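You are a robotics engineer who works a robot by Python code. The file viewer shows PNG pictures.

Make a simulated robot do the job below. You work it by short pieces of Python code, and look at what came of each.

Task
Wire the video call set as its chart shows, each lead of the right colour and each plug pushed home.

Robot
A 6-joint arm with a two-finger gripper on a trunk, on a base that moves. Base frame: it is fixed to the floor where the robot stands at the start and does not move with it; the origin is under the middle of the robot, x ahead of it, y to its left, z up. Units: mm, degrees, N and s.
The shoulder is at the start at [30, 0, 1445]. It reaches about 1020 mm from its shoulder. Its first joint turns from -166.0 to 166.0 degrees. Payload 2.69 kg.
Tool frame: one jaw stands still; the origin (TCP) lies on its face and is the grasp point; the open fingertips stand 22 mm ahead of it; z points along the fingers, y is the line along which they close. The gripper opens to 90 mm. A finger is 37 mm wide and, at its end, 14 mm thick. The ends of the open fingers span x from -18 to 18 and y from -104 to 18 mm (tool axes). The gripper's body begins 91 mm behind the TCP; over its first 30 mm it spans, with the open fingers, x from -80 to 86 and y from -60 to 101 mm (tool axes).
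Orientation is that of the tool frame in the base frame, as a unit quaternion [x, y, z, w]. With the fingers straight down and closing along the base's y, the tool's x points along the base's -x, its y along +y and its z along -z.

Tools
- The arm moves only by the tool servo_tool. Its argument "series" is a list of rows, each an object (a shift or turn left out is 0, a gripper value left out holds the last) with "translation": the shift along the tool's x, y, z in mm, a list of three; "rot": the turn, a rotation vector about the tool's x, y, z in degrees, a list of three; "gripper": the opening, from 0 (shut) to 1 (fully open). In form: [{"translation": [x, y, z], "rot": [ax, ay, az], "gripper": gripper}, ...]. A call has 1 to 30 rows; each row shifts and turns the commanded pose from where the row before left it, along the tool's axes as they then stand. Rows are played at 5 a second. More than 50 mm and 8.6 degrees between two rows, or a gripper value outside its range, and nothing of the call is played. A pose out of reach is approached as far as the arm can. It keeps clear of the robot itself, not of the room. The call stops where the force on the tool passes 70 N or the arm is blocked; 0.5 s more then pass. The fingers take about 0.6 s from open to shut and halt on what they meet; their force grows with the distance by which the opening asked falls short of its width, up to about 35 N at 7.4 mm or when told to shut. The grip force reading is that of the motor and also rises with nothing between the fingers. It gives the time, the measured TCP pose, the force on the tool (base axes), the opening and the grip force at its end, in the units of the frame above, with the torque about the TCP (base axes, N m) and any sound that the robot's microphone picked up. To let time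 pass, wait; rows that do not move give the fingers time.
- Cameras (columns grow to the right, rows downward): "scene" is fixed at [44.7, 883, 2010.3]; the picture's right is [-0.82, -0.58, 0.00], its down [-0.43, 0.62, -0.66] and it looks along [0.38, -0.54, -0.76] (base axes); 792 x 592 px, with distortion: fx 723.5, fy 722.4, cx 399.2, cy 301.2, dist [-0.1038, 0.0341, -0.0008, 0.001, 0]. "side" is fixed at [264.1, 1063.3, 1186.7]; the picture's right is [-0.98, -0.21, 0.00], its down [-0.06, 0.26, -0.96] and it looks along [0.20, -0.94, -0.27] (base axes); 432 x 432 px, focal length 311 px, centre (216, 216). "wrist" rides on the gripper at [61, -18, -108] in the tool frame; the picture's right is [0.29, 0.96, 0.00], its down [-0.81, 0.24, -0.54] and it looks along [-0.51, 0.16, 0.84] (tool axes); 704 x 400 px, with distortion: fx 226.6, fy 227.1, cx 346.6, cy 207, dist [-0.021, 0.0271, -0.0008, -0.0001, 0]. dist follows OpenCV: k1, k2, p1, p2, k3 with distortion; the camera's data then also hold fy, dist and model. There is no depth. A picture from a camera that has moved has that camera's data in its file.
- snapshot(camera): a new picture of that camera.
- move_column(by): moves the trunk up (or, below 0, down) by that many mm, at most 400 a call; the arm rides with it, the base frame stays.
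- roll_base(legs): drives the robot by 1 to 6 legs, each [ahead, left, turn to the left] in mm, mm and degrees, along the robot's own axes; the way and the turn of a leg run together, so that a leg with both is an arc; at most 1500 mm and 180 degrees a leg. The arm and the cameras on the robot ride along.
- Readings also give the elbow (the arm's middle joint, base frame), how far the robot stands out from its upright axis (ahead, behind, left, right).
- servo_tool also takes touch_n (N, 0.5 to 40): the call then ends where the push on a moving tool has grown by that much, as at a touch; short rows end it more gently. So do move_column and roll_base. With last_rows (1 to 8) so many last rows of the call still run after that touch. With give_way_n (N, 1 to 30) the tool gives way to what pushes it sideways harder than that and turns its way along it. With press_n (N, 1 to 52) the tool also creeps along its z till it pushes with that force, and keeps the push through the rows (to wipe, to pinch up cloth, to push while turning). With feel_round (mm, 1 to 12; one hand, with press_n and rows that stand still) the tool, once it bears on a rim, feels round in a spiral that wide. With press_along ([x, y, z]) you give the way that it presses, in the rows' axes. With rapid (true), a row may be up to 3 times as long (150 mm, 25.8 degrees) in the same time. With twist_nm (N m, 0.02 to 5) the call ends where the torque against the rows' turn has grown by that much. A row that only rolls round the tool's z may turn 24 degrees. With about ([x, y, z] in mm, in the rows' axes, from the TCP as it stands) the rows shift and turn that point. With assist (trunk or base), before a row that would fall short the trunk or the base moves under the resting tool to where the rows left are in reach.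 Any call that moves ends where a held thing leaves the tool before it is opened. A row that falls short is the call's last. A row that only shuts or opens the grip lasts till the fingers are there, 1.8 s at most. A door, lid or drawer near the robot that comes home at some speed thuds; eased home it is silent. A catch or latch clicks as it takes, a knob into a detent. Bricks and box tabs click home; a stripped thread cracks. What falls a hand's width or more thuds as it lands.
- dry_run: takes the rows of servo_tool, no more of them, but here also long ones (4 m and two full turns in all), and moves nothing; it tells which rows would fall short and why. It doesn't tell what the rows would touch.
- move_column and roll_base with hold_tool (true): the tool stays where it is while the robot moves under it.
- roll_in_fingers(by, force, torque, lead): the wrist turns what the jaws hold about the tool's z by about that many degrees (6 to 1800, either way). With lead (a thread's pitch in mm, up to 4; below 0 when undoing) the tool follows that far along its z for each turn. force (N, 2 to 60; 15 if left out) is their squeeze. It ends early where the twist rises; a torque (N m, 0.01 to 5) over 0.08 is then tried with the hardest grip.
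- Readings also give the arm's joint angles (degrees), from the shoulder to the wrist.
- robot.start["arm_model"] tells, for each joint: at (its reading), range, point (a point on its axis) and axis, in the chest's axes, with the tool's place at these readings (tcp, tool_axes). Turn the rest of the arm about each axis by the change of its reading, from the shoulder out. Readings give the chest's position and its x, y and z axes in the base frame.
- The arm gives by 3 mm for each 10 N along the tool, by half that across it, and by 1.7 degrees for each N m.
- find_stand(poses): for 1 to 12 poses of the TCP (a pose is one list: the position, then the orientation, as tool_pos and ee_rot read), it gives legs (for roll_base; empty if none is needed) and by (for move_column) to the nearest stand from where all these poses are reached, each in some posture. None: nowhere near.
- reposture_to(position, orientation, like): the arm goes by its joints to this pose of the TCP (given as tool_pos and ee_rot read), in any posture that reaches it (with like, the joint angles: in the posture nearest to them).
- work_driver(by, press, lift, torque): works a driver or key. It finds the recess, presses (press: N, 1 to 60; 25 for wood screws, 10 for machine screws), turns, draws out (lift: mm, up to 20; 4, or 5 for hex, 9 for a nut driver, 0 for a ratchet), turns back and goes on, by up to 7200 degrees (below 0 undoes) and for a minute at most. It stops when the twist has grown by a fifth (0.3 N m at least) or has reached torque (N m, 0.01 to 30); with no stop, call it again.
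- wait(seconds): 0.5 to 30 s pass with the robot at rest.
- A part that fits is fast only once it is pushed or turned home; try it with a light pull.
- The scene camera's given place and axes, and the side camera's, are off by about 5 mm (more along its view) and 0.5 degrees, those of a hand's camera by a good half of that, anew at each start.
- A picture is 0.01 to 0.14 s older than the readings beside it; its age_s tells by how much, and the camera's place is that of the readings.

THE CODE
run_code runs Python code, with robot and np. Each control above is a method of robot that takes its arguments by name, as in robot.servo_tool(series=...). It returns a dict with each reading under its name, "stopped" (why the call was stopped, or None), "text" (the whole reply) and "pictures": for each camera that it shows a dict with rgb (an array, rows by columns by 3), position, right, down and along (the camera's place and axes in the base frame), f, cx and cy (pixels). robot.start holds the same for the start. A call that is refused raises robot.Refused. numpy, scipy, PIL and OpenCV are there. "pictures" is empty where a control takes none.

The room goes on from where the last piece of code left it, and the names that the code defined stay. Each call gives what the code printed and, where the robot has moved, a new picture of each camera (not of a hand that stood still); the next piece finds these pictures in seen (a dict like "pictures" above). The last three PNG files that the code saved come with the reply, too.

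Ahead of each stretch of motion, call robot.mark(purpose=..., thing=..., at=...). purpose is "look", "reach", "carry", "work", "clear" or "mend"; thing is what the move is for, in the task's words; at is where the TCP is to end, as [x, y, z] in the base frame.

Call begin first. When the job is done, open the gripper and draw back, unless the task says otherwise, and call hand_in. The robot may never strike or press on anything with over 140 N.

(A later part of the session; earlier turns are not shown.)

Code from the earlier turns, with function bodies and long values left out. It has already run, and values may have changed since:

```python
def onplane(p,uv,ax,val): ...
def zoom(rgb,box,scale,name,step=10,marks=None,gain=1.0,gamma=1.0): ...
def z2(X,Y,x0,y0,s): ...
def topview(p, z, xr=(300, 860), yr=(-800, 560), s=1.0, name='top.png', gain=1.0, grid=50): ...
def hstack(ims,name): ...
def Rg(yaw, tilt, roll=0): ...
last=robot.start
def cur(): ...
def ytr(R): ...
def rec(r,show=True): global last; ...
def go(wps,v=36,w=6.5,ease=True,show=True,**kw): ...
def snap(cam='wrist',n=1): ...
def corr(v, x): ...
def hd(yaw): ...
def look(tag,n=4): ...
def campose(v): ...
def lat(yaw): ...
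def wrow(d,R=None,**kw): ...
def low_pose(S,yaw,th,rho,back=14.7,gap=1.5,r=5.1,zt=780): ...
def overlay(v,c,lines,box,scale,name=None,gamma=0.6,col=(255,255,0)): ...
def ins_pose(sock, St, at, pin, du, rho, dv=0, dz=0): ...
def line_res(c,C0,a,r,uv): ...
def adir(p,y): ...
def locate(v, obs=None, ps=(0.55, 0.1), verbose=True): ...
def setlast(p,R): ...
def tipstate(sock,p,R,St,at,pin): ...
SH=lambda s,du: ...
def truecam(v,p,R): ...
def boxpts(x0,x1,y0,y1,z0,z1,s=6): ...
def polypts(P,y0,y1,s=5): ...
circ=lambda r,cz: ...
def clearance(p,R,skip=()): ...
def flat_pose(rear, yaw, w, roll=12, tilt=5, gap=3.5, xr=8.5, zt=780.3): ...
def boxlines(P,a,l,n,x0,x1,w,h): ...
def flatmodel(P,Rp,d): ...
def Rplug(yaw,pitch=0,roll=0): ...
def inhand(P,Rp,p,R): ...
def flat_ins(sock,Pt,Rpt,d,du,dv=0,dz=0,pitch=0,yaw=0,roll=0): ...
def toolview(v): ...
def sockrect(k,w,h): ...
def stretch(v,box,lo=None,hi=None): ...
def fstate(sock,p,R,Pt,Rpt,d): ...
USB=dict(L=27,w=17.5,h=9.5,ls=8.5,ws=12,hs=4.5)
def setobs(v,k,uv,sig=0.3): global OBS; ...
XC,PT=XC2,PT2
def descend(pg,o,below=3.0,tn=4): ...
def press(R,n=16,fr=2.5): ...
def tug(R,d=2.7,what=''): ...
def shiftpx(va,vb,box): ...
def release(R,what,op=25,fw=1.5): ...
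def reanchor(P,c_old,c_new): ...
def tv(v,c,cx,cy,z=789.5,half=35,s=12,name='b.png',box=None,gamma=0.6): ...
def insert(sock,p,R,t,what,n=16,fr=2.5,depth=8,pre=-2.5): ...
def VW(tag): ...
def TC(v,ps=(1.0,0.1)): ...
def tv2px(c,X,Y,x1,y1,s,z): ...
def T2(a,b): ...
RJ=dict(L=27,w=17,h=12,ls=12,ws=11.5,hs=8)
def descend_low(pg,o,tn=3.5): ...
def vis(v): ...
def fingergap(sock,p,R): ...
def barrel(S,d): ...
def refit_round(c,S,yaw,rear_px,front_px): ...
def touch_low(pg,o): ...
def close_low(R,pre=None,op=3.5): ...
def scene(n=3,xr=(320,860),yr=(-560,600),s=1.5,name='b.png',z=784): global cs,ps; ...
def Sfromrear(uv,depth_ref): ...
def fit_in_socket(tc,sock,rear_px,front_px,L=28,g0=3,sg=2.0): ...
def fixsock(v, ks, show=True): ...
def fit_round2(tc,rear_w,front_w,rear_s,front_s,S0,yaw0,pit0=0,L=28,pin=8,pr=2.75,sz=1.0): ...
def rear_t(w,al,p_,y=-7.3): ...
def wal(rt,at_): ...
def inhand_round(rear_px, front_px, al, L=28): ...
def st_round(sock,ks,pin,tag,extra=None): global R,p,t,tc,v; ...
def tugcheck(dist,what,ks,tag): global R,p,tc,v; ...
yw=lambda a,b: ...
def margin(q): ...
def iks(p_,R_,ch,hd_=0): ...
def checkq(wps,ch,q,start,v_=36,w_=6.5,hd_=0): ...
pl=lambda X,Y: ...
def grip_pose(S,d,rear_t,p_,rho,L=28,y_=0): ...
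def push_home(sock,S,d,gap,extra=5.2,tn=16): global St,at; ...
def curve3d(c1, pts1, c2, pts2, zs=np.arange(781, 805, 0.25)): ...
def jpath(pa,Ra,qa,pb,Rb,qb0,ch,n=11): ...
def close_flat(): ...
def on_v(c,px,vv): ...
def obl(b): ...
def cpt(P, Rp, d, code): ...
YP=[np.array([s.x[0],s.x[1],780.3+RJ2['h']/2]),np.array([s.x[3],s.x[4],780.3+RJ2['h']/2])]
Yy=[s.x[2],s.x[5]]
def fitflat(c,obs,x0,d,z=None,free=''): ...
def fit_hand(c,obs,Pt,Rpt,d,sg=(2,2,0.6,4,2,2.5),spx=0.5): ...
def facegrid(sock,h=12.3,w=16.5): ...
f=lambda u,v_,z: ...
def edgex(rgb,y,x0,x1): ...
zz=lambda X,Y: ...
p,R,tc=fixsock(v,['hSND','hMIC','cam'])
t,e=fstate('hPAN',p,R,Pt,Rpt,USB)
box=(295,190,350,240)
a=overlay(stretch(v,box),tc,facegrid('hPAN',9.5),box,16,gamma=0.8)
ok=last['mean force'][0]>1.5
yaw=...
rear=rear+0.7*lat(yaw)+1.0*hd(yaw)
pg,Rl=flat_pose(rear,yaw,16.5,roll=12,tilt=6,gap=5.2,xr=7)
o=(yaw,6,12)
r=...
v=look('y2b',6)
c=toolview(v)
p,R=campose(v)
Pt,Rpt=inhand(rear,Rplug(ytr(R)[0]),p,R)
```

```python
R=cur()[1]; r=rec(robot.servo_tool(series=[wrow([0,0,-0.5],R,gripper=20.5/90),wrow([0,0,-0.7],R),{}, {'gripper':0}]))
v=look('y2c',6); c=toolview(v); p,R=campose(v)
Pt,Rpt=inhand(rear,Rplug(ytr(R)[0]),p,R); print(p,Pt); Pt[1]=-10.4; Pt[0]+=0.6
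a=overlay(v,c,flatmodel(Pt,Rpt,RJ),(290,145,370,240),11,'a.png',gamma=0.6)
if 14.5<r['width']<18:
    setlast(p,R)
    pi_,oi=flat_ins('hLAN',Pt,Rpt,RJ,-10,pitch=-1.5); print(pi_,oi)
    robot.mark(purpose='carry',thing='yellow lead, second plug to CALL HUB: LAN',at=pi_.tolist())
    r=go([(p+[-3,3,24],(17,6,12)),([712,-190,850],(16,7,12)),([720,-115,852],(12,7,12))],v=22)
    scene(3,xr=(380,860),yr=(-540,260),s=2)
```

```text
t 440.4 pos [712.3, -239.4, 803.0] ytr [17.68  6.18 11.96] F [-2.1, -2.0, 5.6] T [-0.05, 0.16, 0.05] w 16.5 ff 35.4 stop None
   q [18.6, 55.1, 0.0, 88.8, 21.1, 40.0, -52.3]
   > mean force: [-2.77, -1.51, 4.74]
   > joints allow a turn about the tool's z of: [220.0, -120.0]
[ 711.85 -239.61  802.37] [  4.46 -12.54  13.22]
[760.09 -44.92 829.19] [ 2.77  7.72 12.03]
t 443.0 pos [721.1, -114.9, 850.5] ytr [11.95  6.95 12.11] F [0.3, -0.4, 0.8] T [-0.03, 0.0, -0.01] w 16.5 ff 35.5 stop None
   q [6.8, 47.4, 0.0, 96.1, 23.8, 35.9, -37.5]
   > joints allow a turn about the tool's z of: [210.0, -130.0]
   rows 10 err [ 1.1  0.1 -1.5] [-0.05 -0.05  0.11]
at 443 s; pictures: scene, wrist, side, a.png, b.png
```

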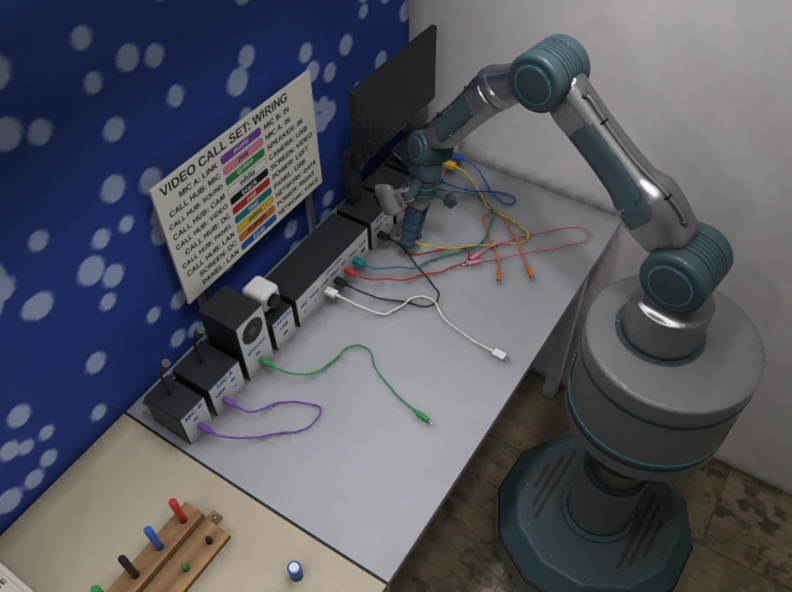

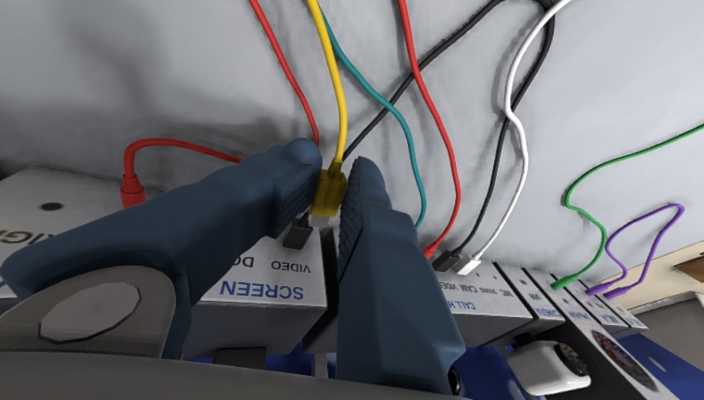

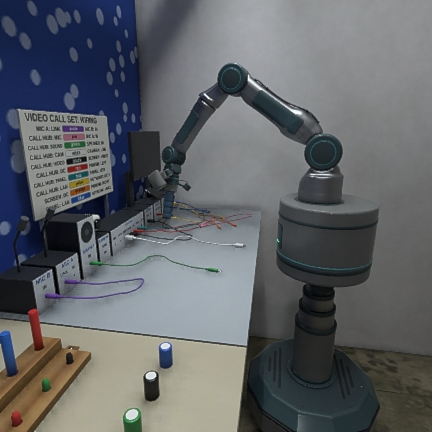

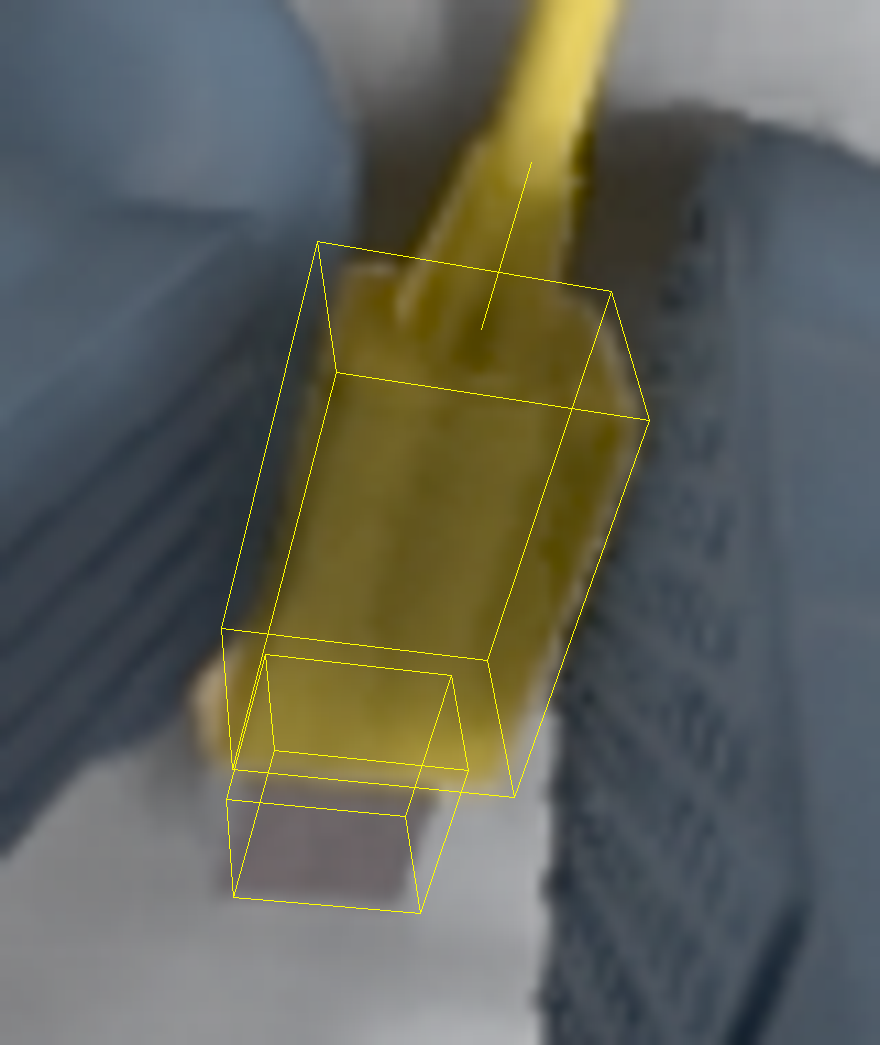

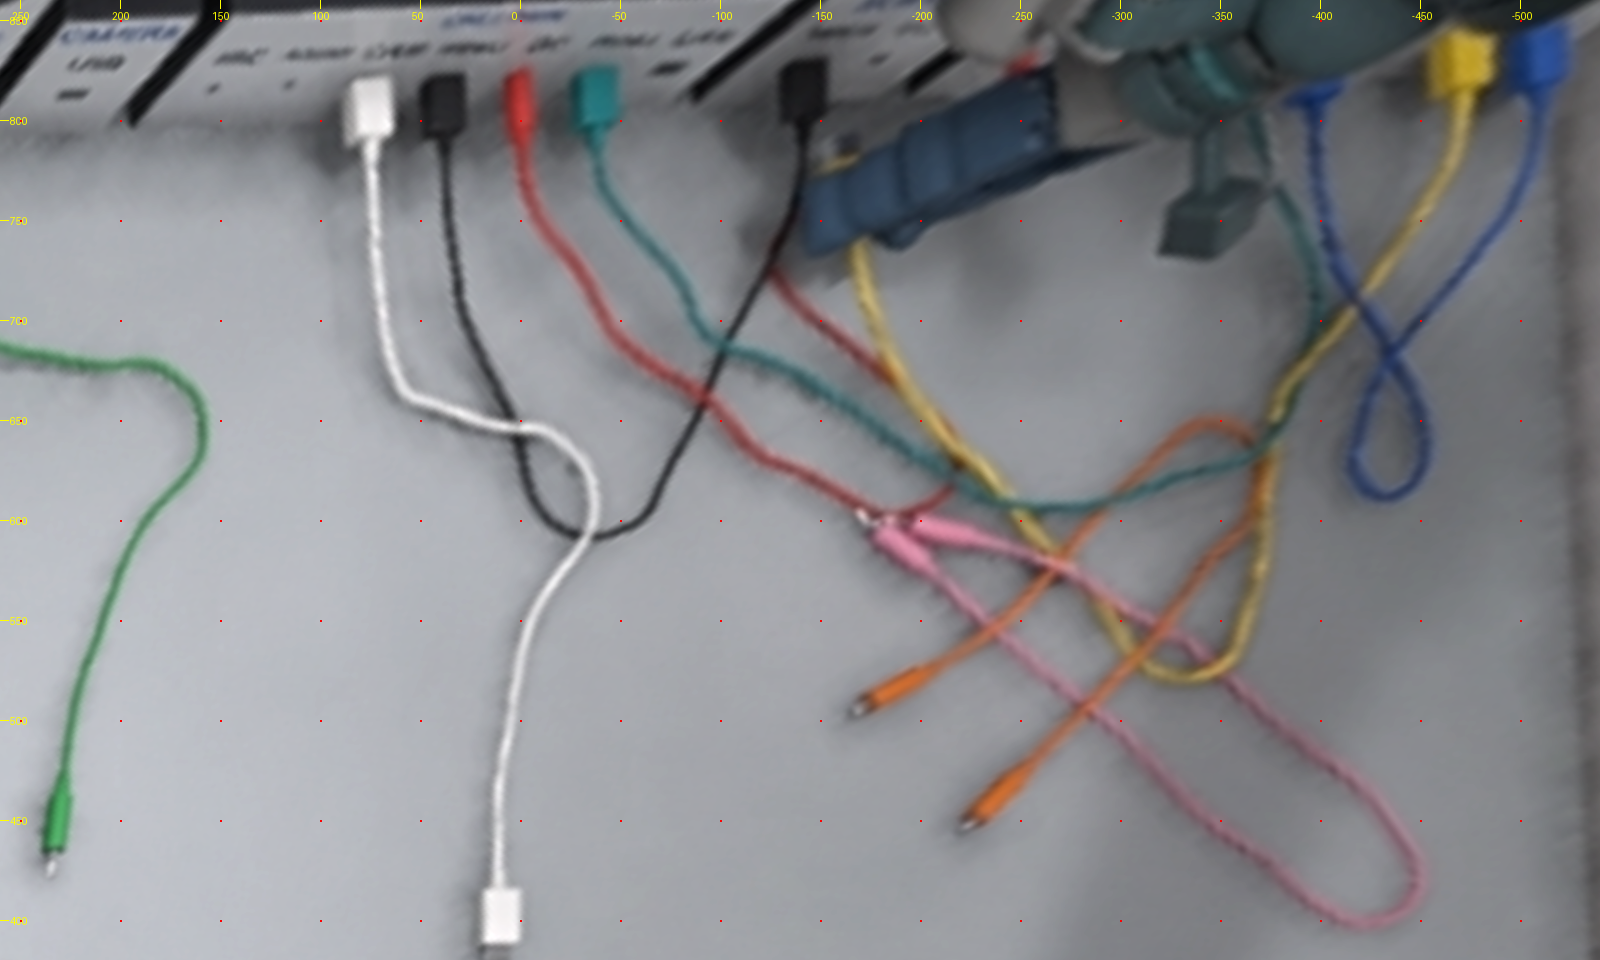

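```python
zz=lambda X,Y:z2(X,Y,290,145,11)
obs=[(('b',0,1,-1),zz(592,300)),(('b',0,1,1),zz(635,425)),(('b',1,-1,1),zz(207,765)),(('b',1,1,1),zz(492,792)),(('b',1,-1,-1),zz(192,640)),(('s',1,-1,1),zz(215,893)),(('s',1,1,1),zz(400,900))]
Pt,Rpt=fit_hand(c,obs,Pt+[0,0,0.5],Rpt,RJ,sg=(2,2,0.5,3,1.2,1.5)); print(Pt)
pi_,oi=flat_ins('hLAN',Pt,Rpt,RJ,-10,pitch=-1.5); print(pi_,oi)
r=go([([738,-66,843],(6,7.5,12)),(pi_-[7,1,-2],oi),(pi_,oi)],v=18)
v=look('hLAN1',8); print(vis(v))
p,R,tc=fixsock(v,['hLAN','hSND','hMIC'])
t,e=fstate('hLAN',p,R,Pt,Rpt,RJ); print(t,e,p-cur()[0])
vs_=stretch(v,(295,205,335,245))
hstack([overlay(v,tc,flatmodel(p+R@Pt,R@Rpt,RJ)+sockrect('hLAN',12.5,9),(290,155,360,250),11,gamma=0.6),overlay(vs_,tc,[],(290,155,360,250),11,gamma=1)],'a.png')
scene(3,xr=(380,860),yr=(-540,260),s=2)
```

```text
d [ 0.82 -0.77 -0.16 -0.84  0.64 -1.46] res [-0.2 -0.5 -0.3  0.1  0.6  0.4 -0.   0.3  0.6 -1.2 -0.3  0.1 -0.3  0.8]
[  4.24 -11.19  13.8 ]
[758.88 -44.68 830.03] [ 3.79  8.4  13.45]
t 445.4 pos [757.5, -43.0, 830.4] ytr [ 3.82  8.77 13.54] F [-0.5, 0.1, -0.3] T [-0.02, -0.02, 0.03] w 16.5 ff 34.8 stop None
   q [0.2, 51.4, 0.0, 91.8, 27.6, 31.4, -25.9]
   > joints allow a turn about the tool's z of: [190.0, -140.0]
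   rows 7 err [-1.38  1.68  0.37] [0.03 0.37 0.09]
{'micB': [692, 259], 'link': [661, 257], 'micA': [644, 255], 'spk': [607, 253], 'cam': [562, 249], 'hMIC': [521, 247], 'hSND': [495, 245], 'hCAM': [467, 243], 'hVID': [436, 241], 'hDC': [400, 239], 'hPAN': [359, 237], 'hLAN': [312, 234], 'sVID': [208, 227], 'sDC': [132, 222]}
locate d [ 0.91  0.71  0.55  0.04 -0.03 -0.04] res [ 0.2 -0.  -0.   0.2 -0.2  0.1] p [757.56 -43.53 830.24] [ 3.65  8.74 13.44]
[('hLAN', [-0.0, 0.0]), ('hSND', [0.0, -0.1]), ('hMIC', [0.0, -0.0])]
[-11.22   1.07   0.43] [-0.22 -1.83  0.  ] [ 0.06 -0.53 -0.16]
at 445 s; pictures: scene, wrist, side, a.png, b.png
```

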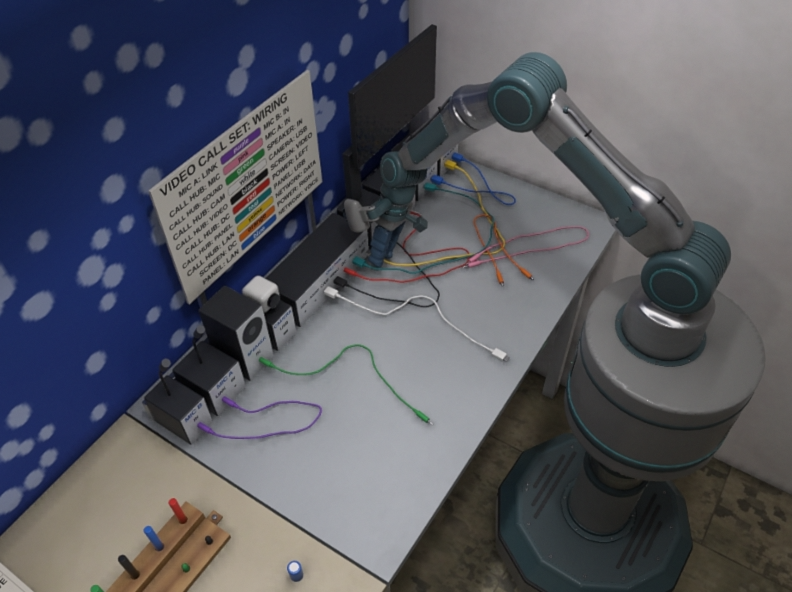

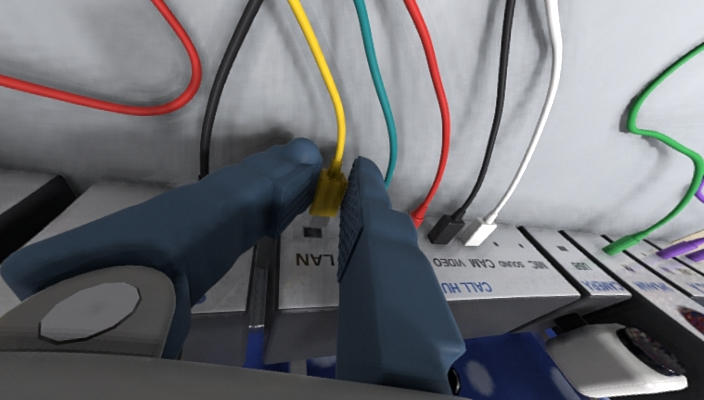

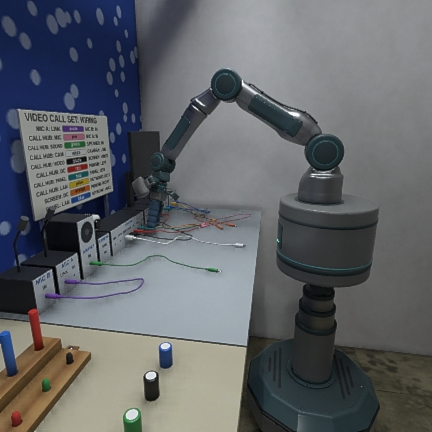

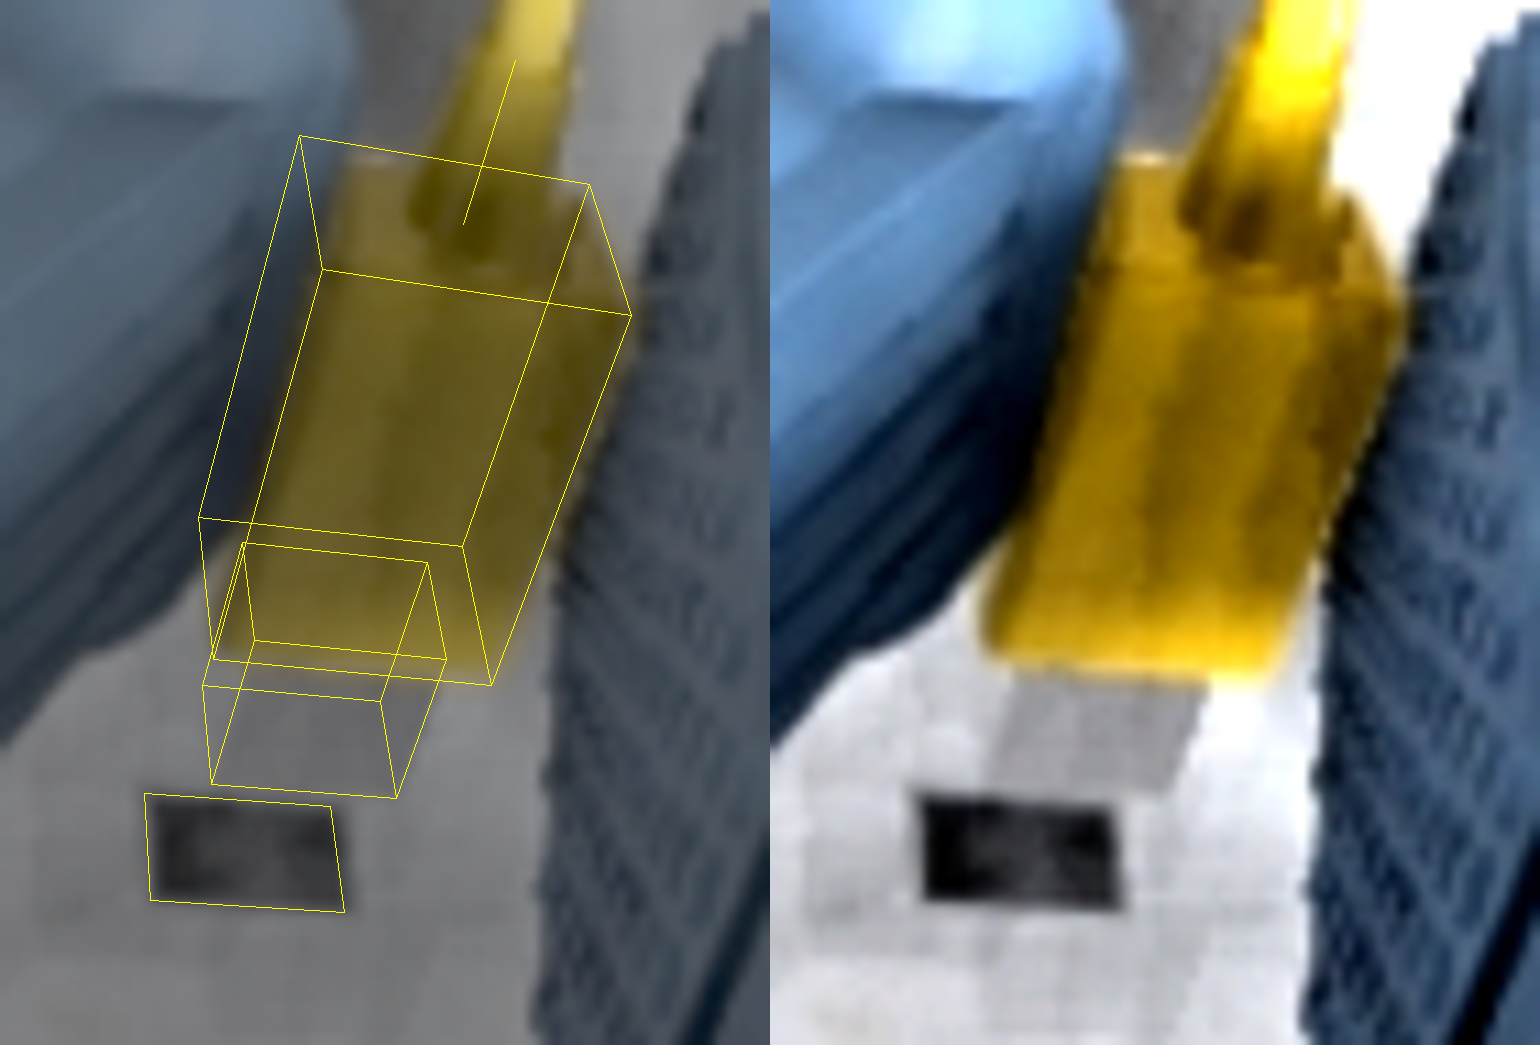

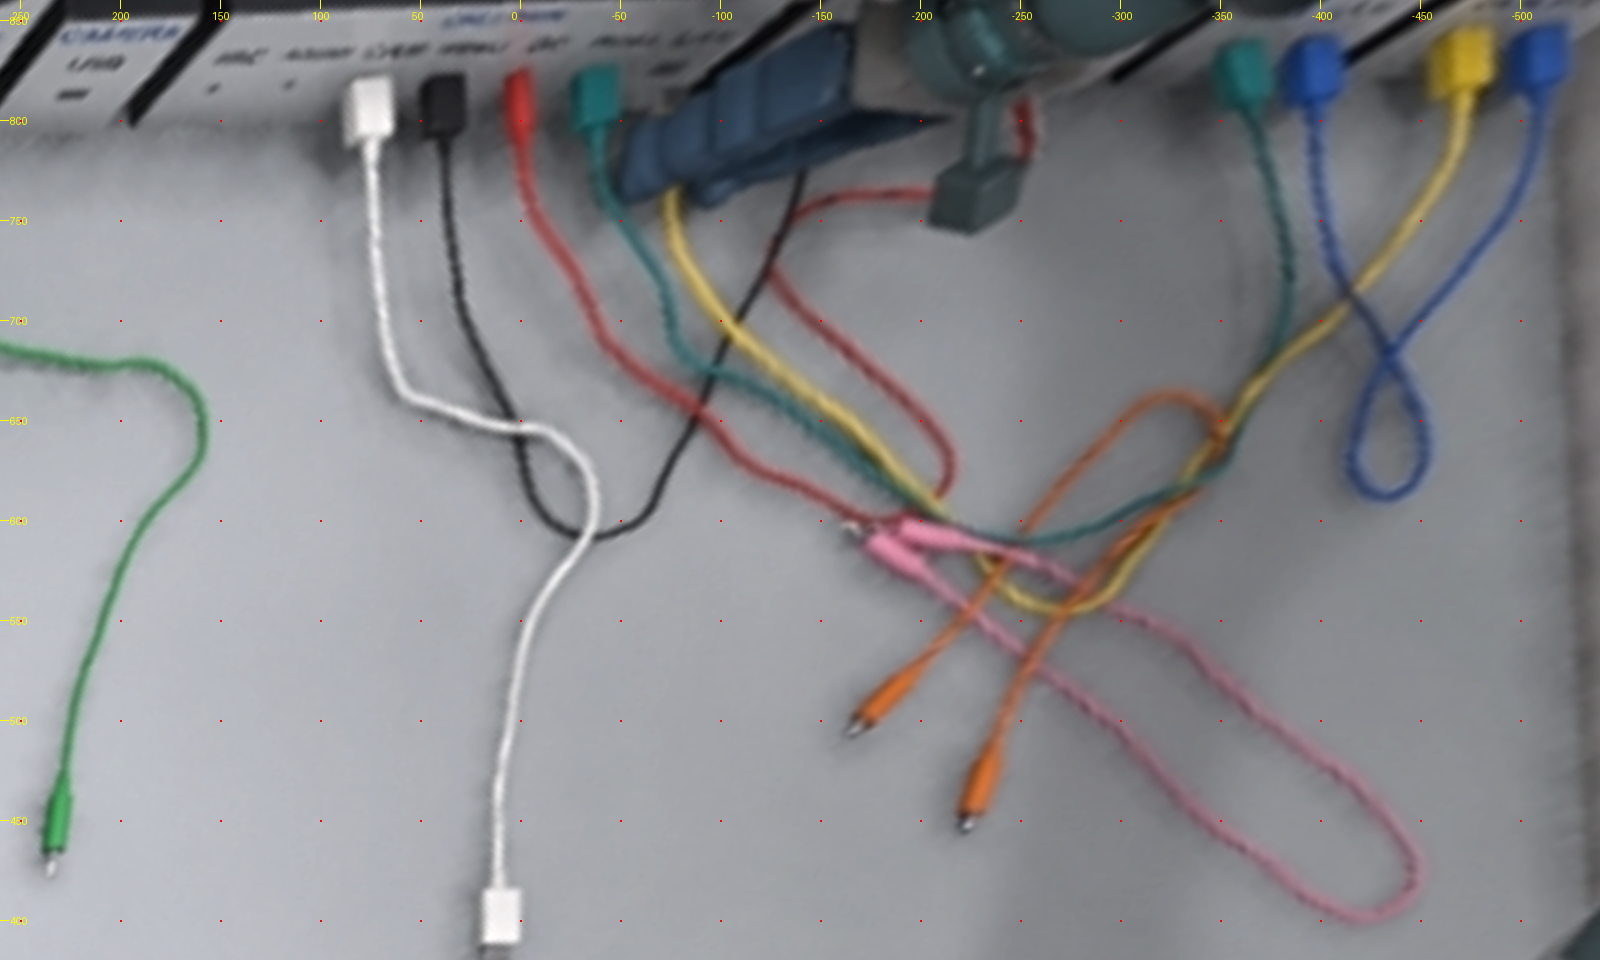

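```python
r=insert('hLAN',p,R,t,'yellow plug into CALL HUB: LAN',n=20,depth=11.5)
v=look('hLAN2',6); p,R,tc=fixsock(v,['hSND','hMIC']); t,e=fstate('hLAN',p,R,Pt,Rpt,RJ); print(t,e)
box=(295,190,350,240); overlay(stretch(v,box),tc,facegrid('hLAN'),box,16,'a.png',gamma=0.8)
```

```text
t 446.1 pos [767.1, -45.2, 829.8] ytr [ 3.82  8.77 13.54] F [0.2, 0.3, -0.8] T [-0.03, -0.03, 0.01] w 16.5 ff 35.4 stop None
   q [0.2, 52.3, 0.0, 89.8, 26.7, 32.5, -25.0]
   > joints allow a turn about the tool's z of: [190.0, -150.0]
t 449.9 pos [781.7, -43.0, 831.4] ytr [ 3.1   6.39 13.98] F [-6.3, 0.5, 2.4] T [0.0, -0.09, 0.01] w 16.5 ff 34.9 stop stopped in row 10: it sank and bears again, or is held from two sides; the commanded pose is now the measured one
   q [0.2, 54.7, 0.0, 83.9, 23.5, 37.8, -20.8]
   > mean force: [-7.74, 0.24, 0.66]
   > joints allow a turn about the tool's z of: [190.0, -150.0]
   > the tool went since the first touch: [9.6, 0.3, 1.0]
   > heard: snap
   > stopped in row 10: it sank and bears again, or is held from two sides; the commanded pose is now the measured one
locate d [ 0.12  0.28  0.66  0.03 -0.01 -0.  ] res [0.1 0.2] p [780.94 -44.16 831.2 ] [ 2.94  6.4  13.88]
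[('hSND', [-0.0, -0.0]), ('hMIC', [7.2, -6.0])]
[11.46 -0.55 -0.13] [-0.38  0.45  0.39]
at 450 s; pictures: scene, wrist, side, a.png
```

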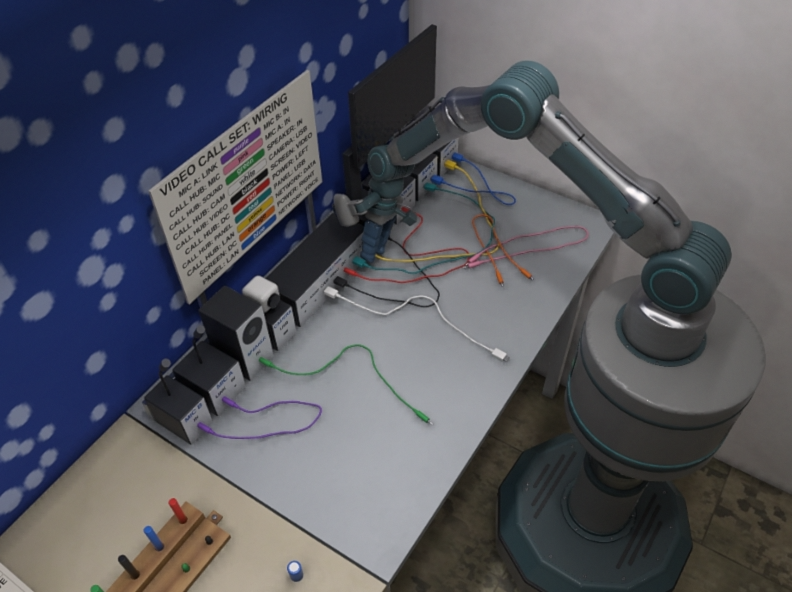

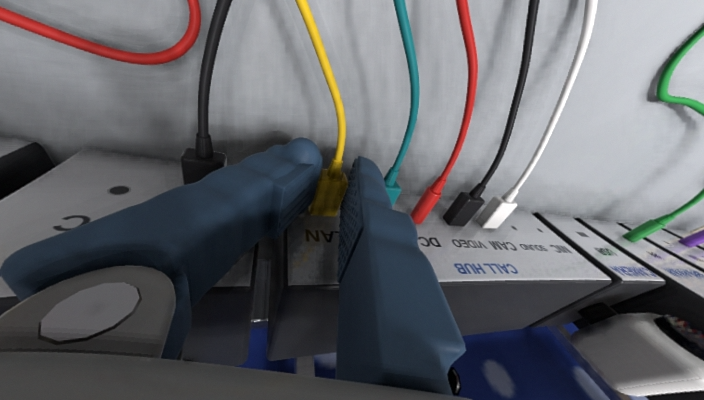

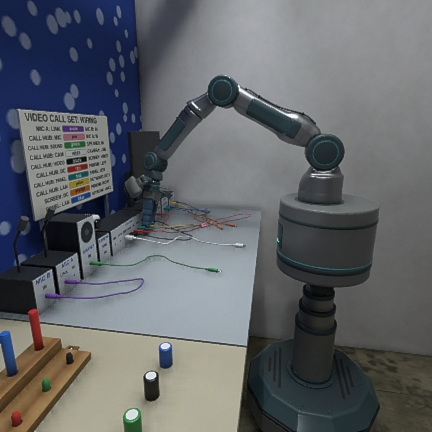

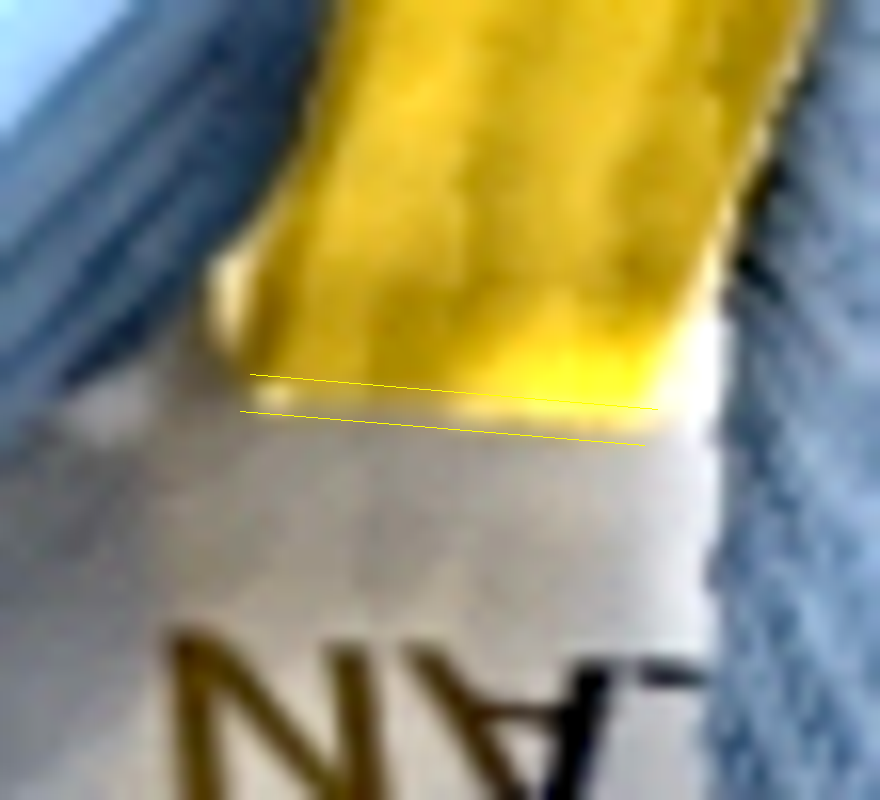

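```python
setlast(p,R); tugcheck(3.3,'yellow plug in CALL HUB: LAN',['hSND','sDC'],'hLAN3')
rr,ps=snap('scene',14); ps['tag']='scene'; cs=corr(ps,XC)
zoom(ps['rgb'],(445,200,545,295),13,'a.png',gamma=0.85,step=10)
topview(cs,785,xr=(430,700),yr=(-400,-120),s=4.5,name='b.png',grid=20)
```

```text
t 451.1 pos [781.6, -43.0, 831.3] ytr [ 3.24  6.64 13.97] F [3.0, 0.8, 0.1] T [0.0, -0.09, 0.07] w 16.5 ff 34.9 stop None
   q [0.3, 54.4, 0.0, 84.4, 23.9, 37.4, -21.3]
   > mean force: [3.16, 0.7, 0.25]
   > joints allow a turn about the tool's z of: [190.0, -150.0]
hand moved by 0.31 force [3.16, 0.7, 0.25]
at 451 s; pictures: scene, wrist, side, a.png, b.png
```

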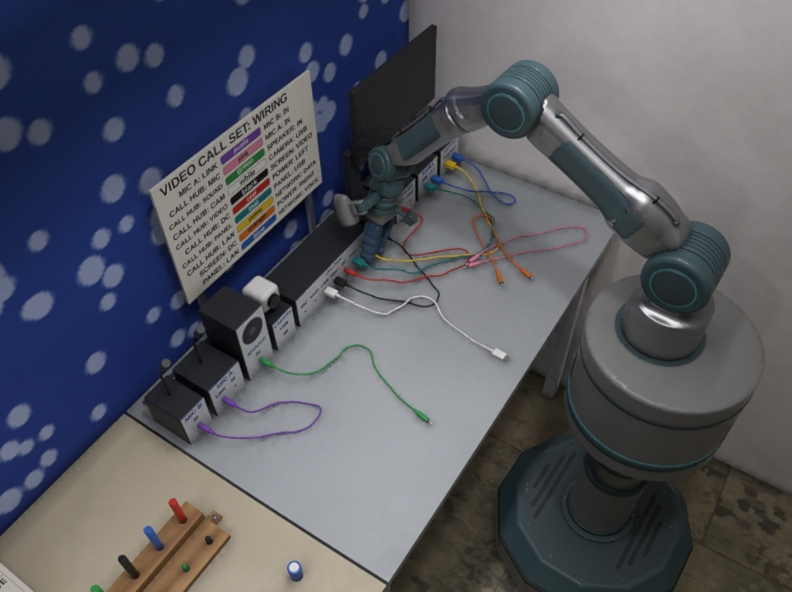

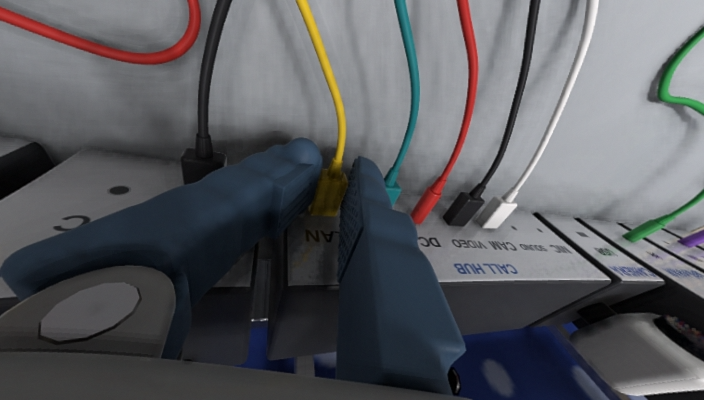

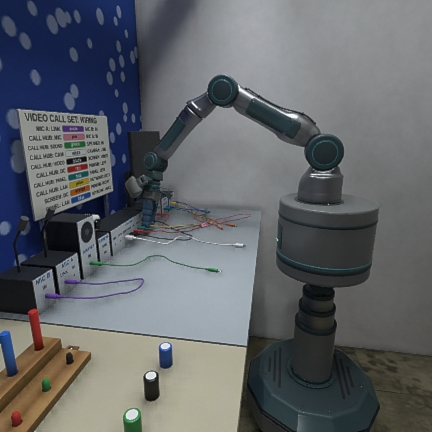

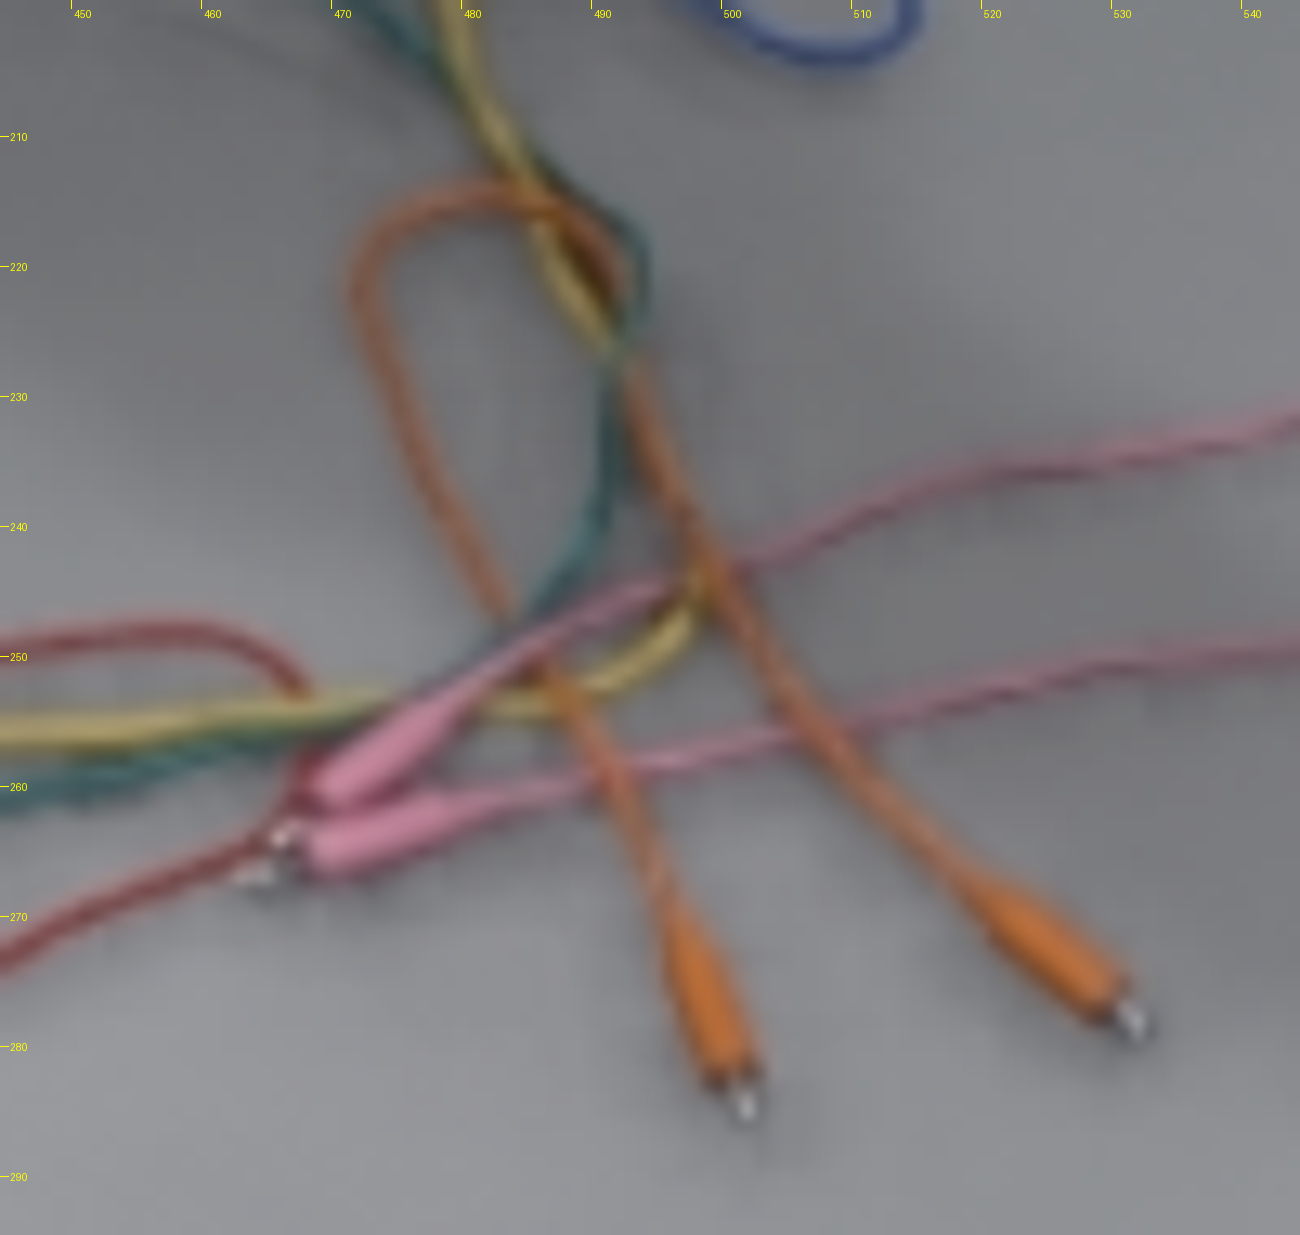

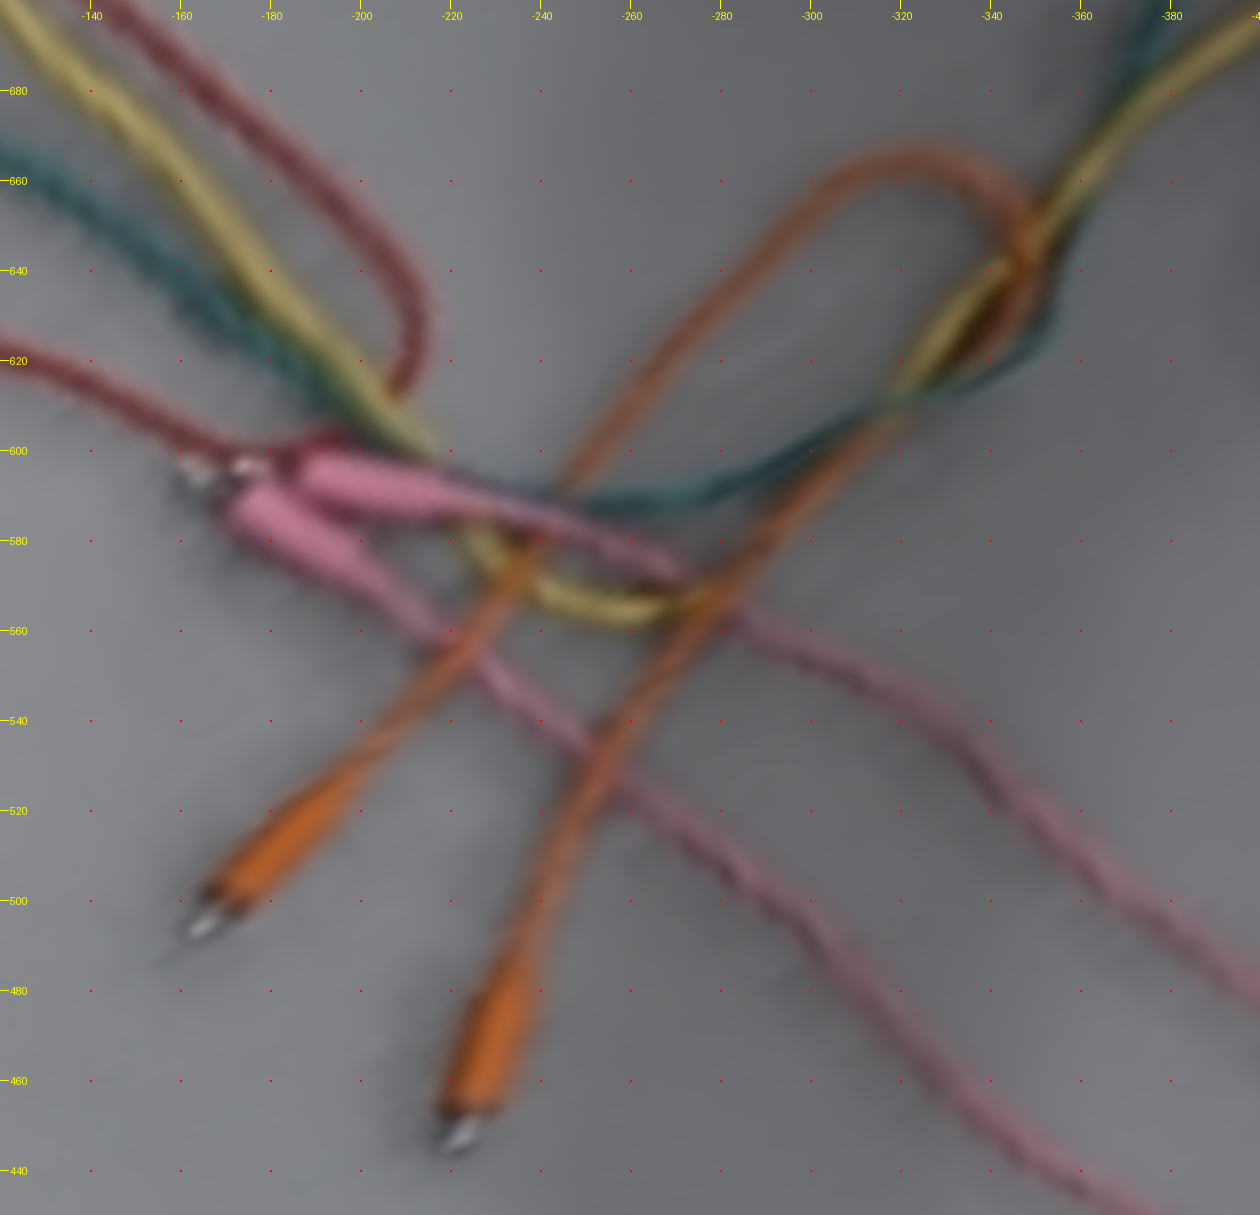

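```python
def rplug(rear_px,front_px,z=785.4):
    a=onplane(cs,np.array(rear_px,float),2,z); b=onplane(cs,np.array(front_px,float),2,z); y=np.degrees(np.arctan2(*(b-a)[1::-1])); print(a.round(1),b.round(1),round(y,1),np.linalg.norm(b-a).round(1)); return b,y
O1,o1y=rplug((497.0,273.2),(500.9,282.3)); O2,o2y=rplug((521.8,270.2),(529.8,276.3))
hstack([overlay(ps,cs,barrel(O1,hd(o1y))+barrel(O2,hd(o2y)),(488,260,542,292),24,gamma=0.8)],'a.png')
ch=np.array([98,-98,1117.])
St0=np.array([12,-6,7])+28*adir(58,-3.5); at0=adir(58,-3.5)
for nm,(pp_,RR) in dict(O1=low_pose(O1,o1y,58.5,12,back=14.7,gap=2.8,zt=780.3),O2=low_pose(O2,o2y,58.5,12,back=14.7,gap=2.8,zt=780.3)).items():
    print(nm,pp_.round(),[q.round().tolist() for q in iks(pp_,RR,ch)],clearance(pp_,RR)[0])
for s_ in ('sDC','pR','hMIC','micA'):
    pp_,oo=ins_pose(s_,St0,at0,8,-9,8); print(s_,pp_.round(),oo.round(),[q.round().tolist() for q in iks(pp_,Rg(*oo),ch)],clearance(pp_,Rg(*oo))[0])
```

```text
[ 521.5 -189.4  785.4] [ 499.7 -169.5  785.4] 137.6 29.5
[ 478.6 -231.   785.4] [ 453.9 -224.4  785.4] 165.1 25.6
O1 [ 515. -188.  807.] [[20.0, 66.0, 0.0, 87.0, 13.0, 85.0, -159.0]] (np.float64(9.2), 'cam', 'table')
O2 [ 476. -234.  807.] [[16.0, 65.0, 0.0, 91.0, -7.0, 83.0, -169.0]] (np.float64(9.2), 'cam', 'table')
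sDC [ 765. -151.  829.] [ 6. 58.  8.] [[11.0, 55.0, 0.0, 117.0, -24.0, -51.0, 13.0], [11.0, 55.0, 0.0, 117.0, 156.0, 51.0, -167.0]] (np.float64(33.6), 'cam', 'table')
pR [ 770. -256.  829.] [ 6. 58.  8.] [[23.0, 57.0, 0.0, 110.0, -40.0, -48.0, 19.0], [23.0, 57.0, 0.0, 110.0, 140.0, 48.0, -161.0]] (np.float64(33.6), 'cam', 'table')
hMIC [752. 173. 829.] [ 6. 58.  8.] [[-29.0, 57.0, 0.0, 110.0, 22.0, -46.0, 4.0]] (np.float64(33.6), 'cam', 'table')
micA [742. 406. 829.] [ 6. 58.  8.] [[-49.0, 66.0, 0.0, 80.0, -118.0, 36.0, 155.0], [-49.0, 66.0, 0.0, 80.0, 62.0, -36.0, -25.0]] (np.float64(33.6), 'cam', 'table')
at 451 s; pictures: a.png
```

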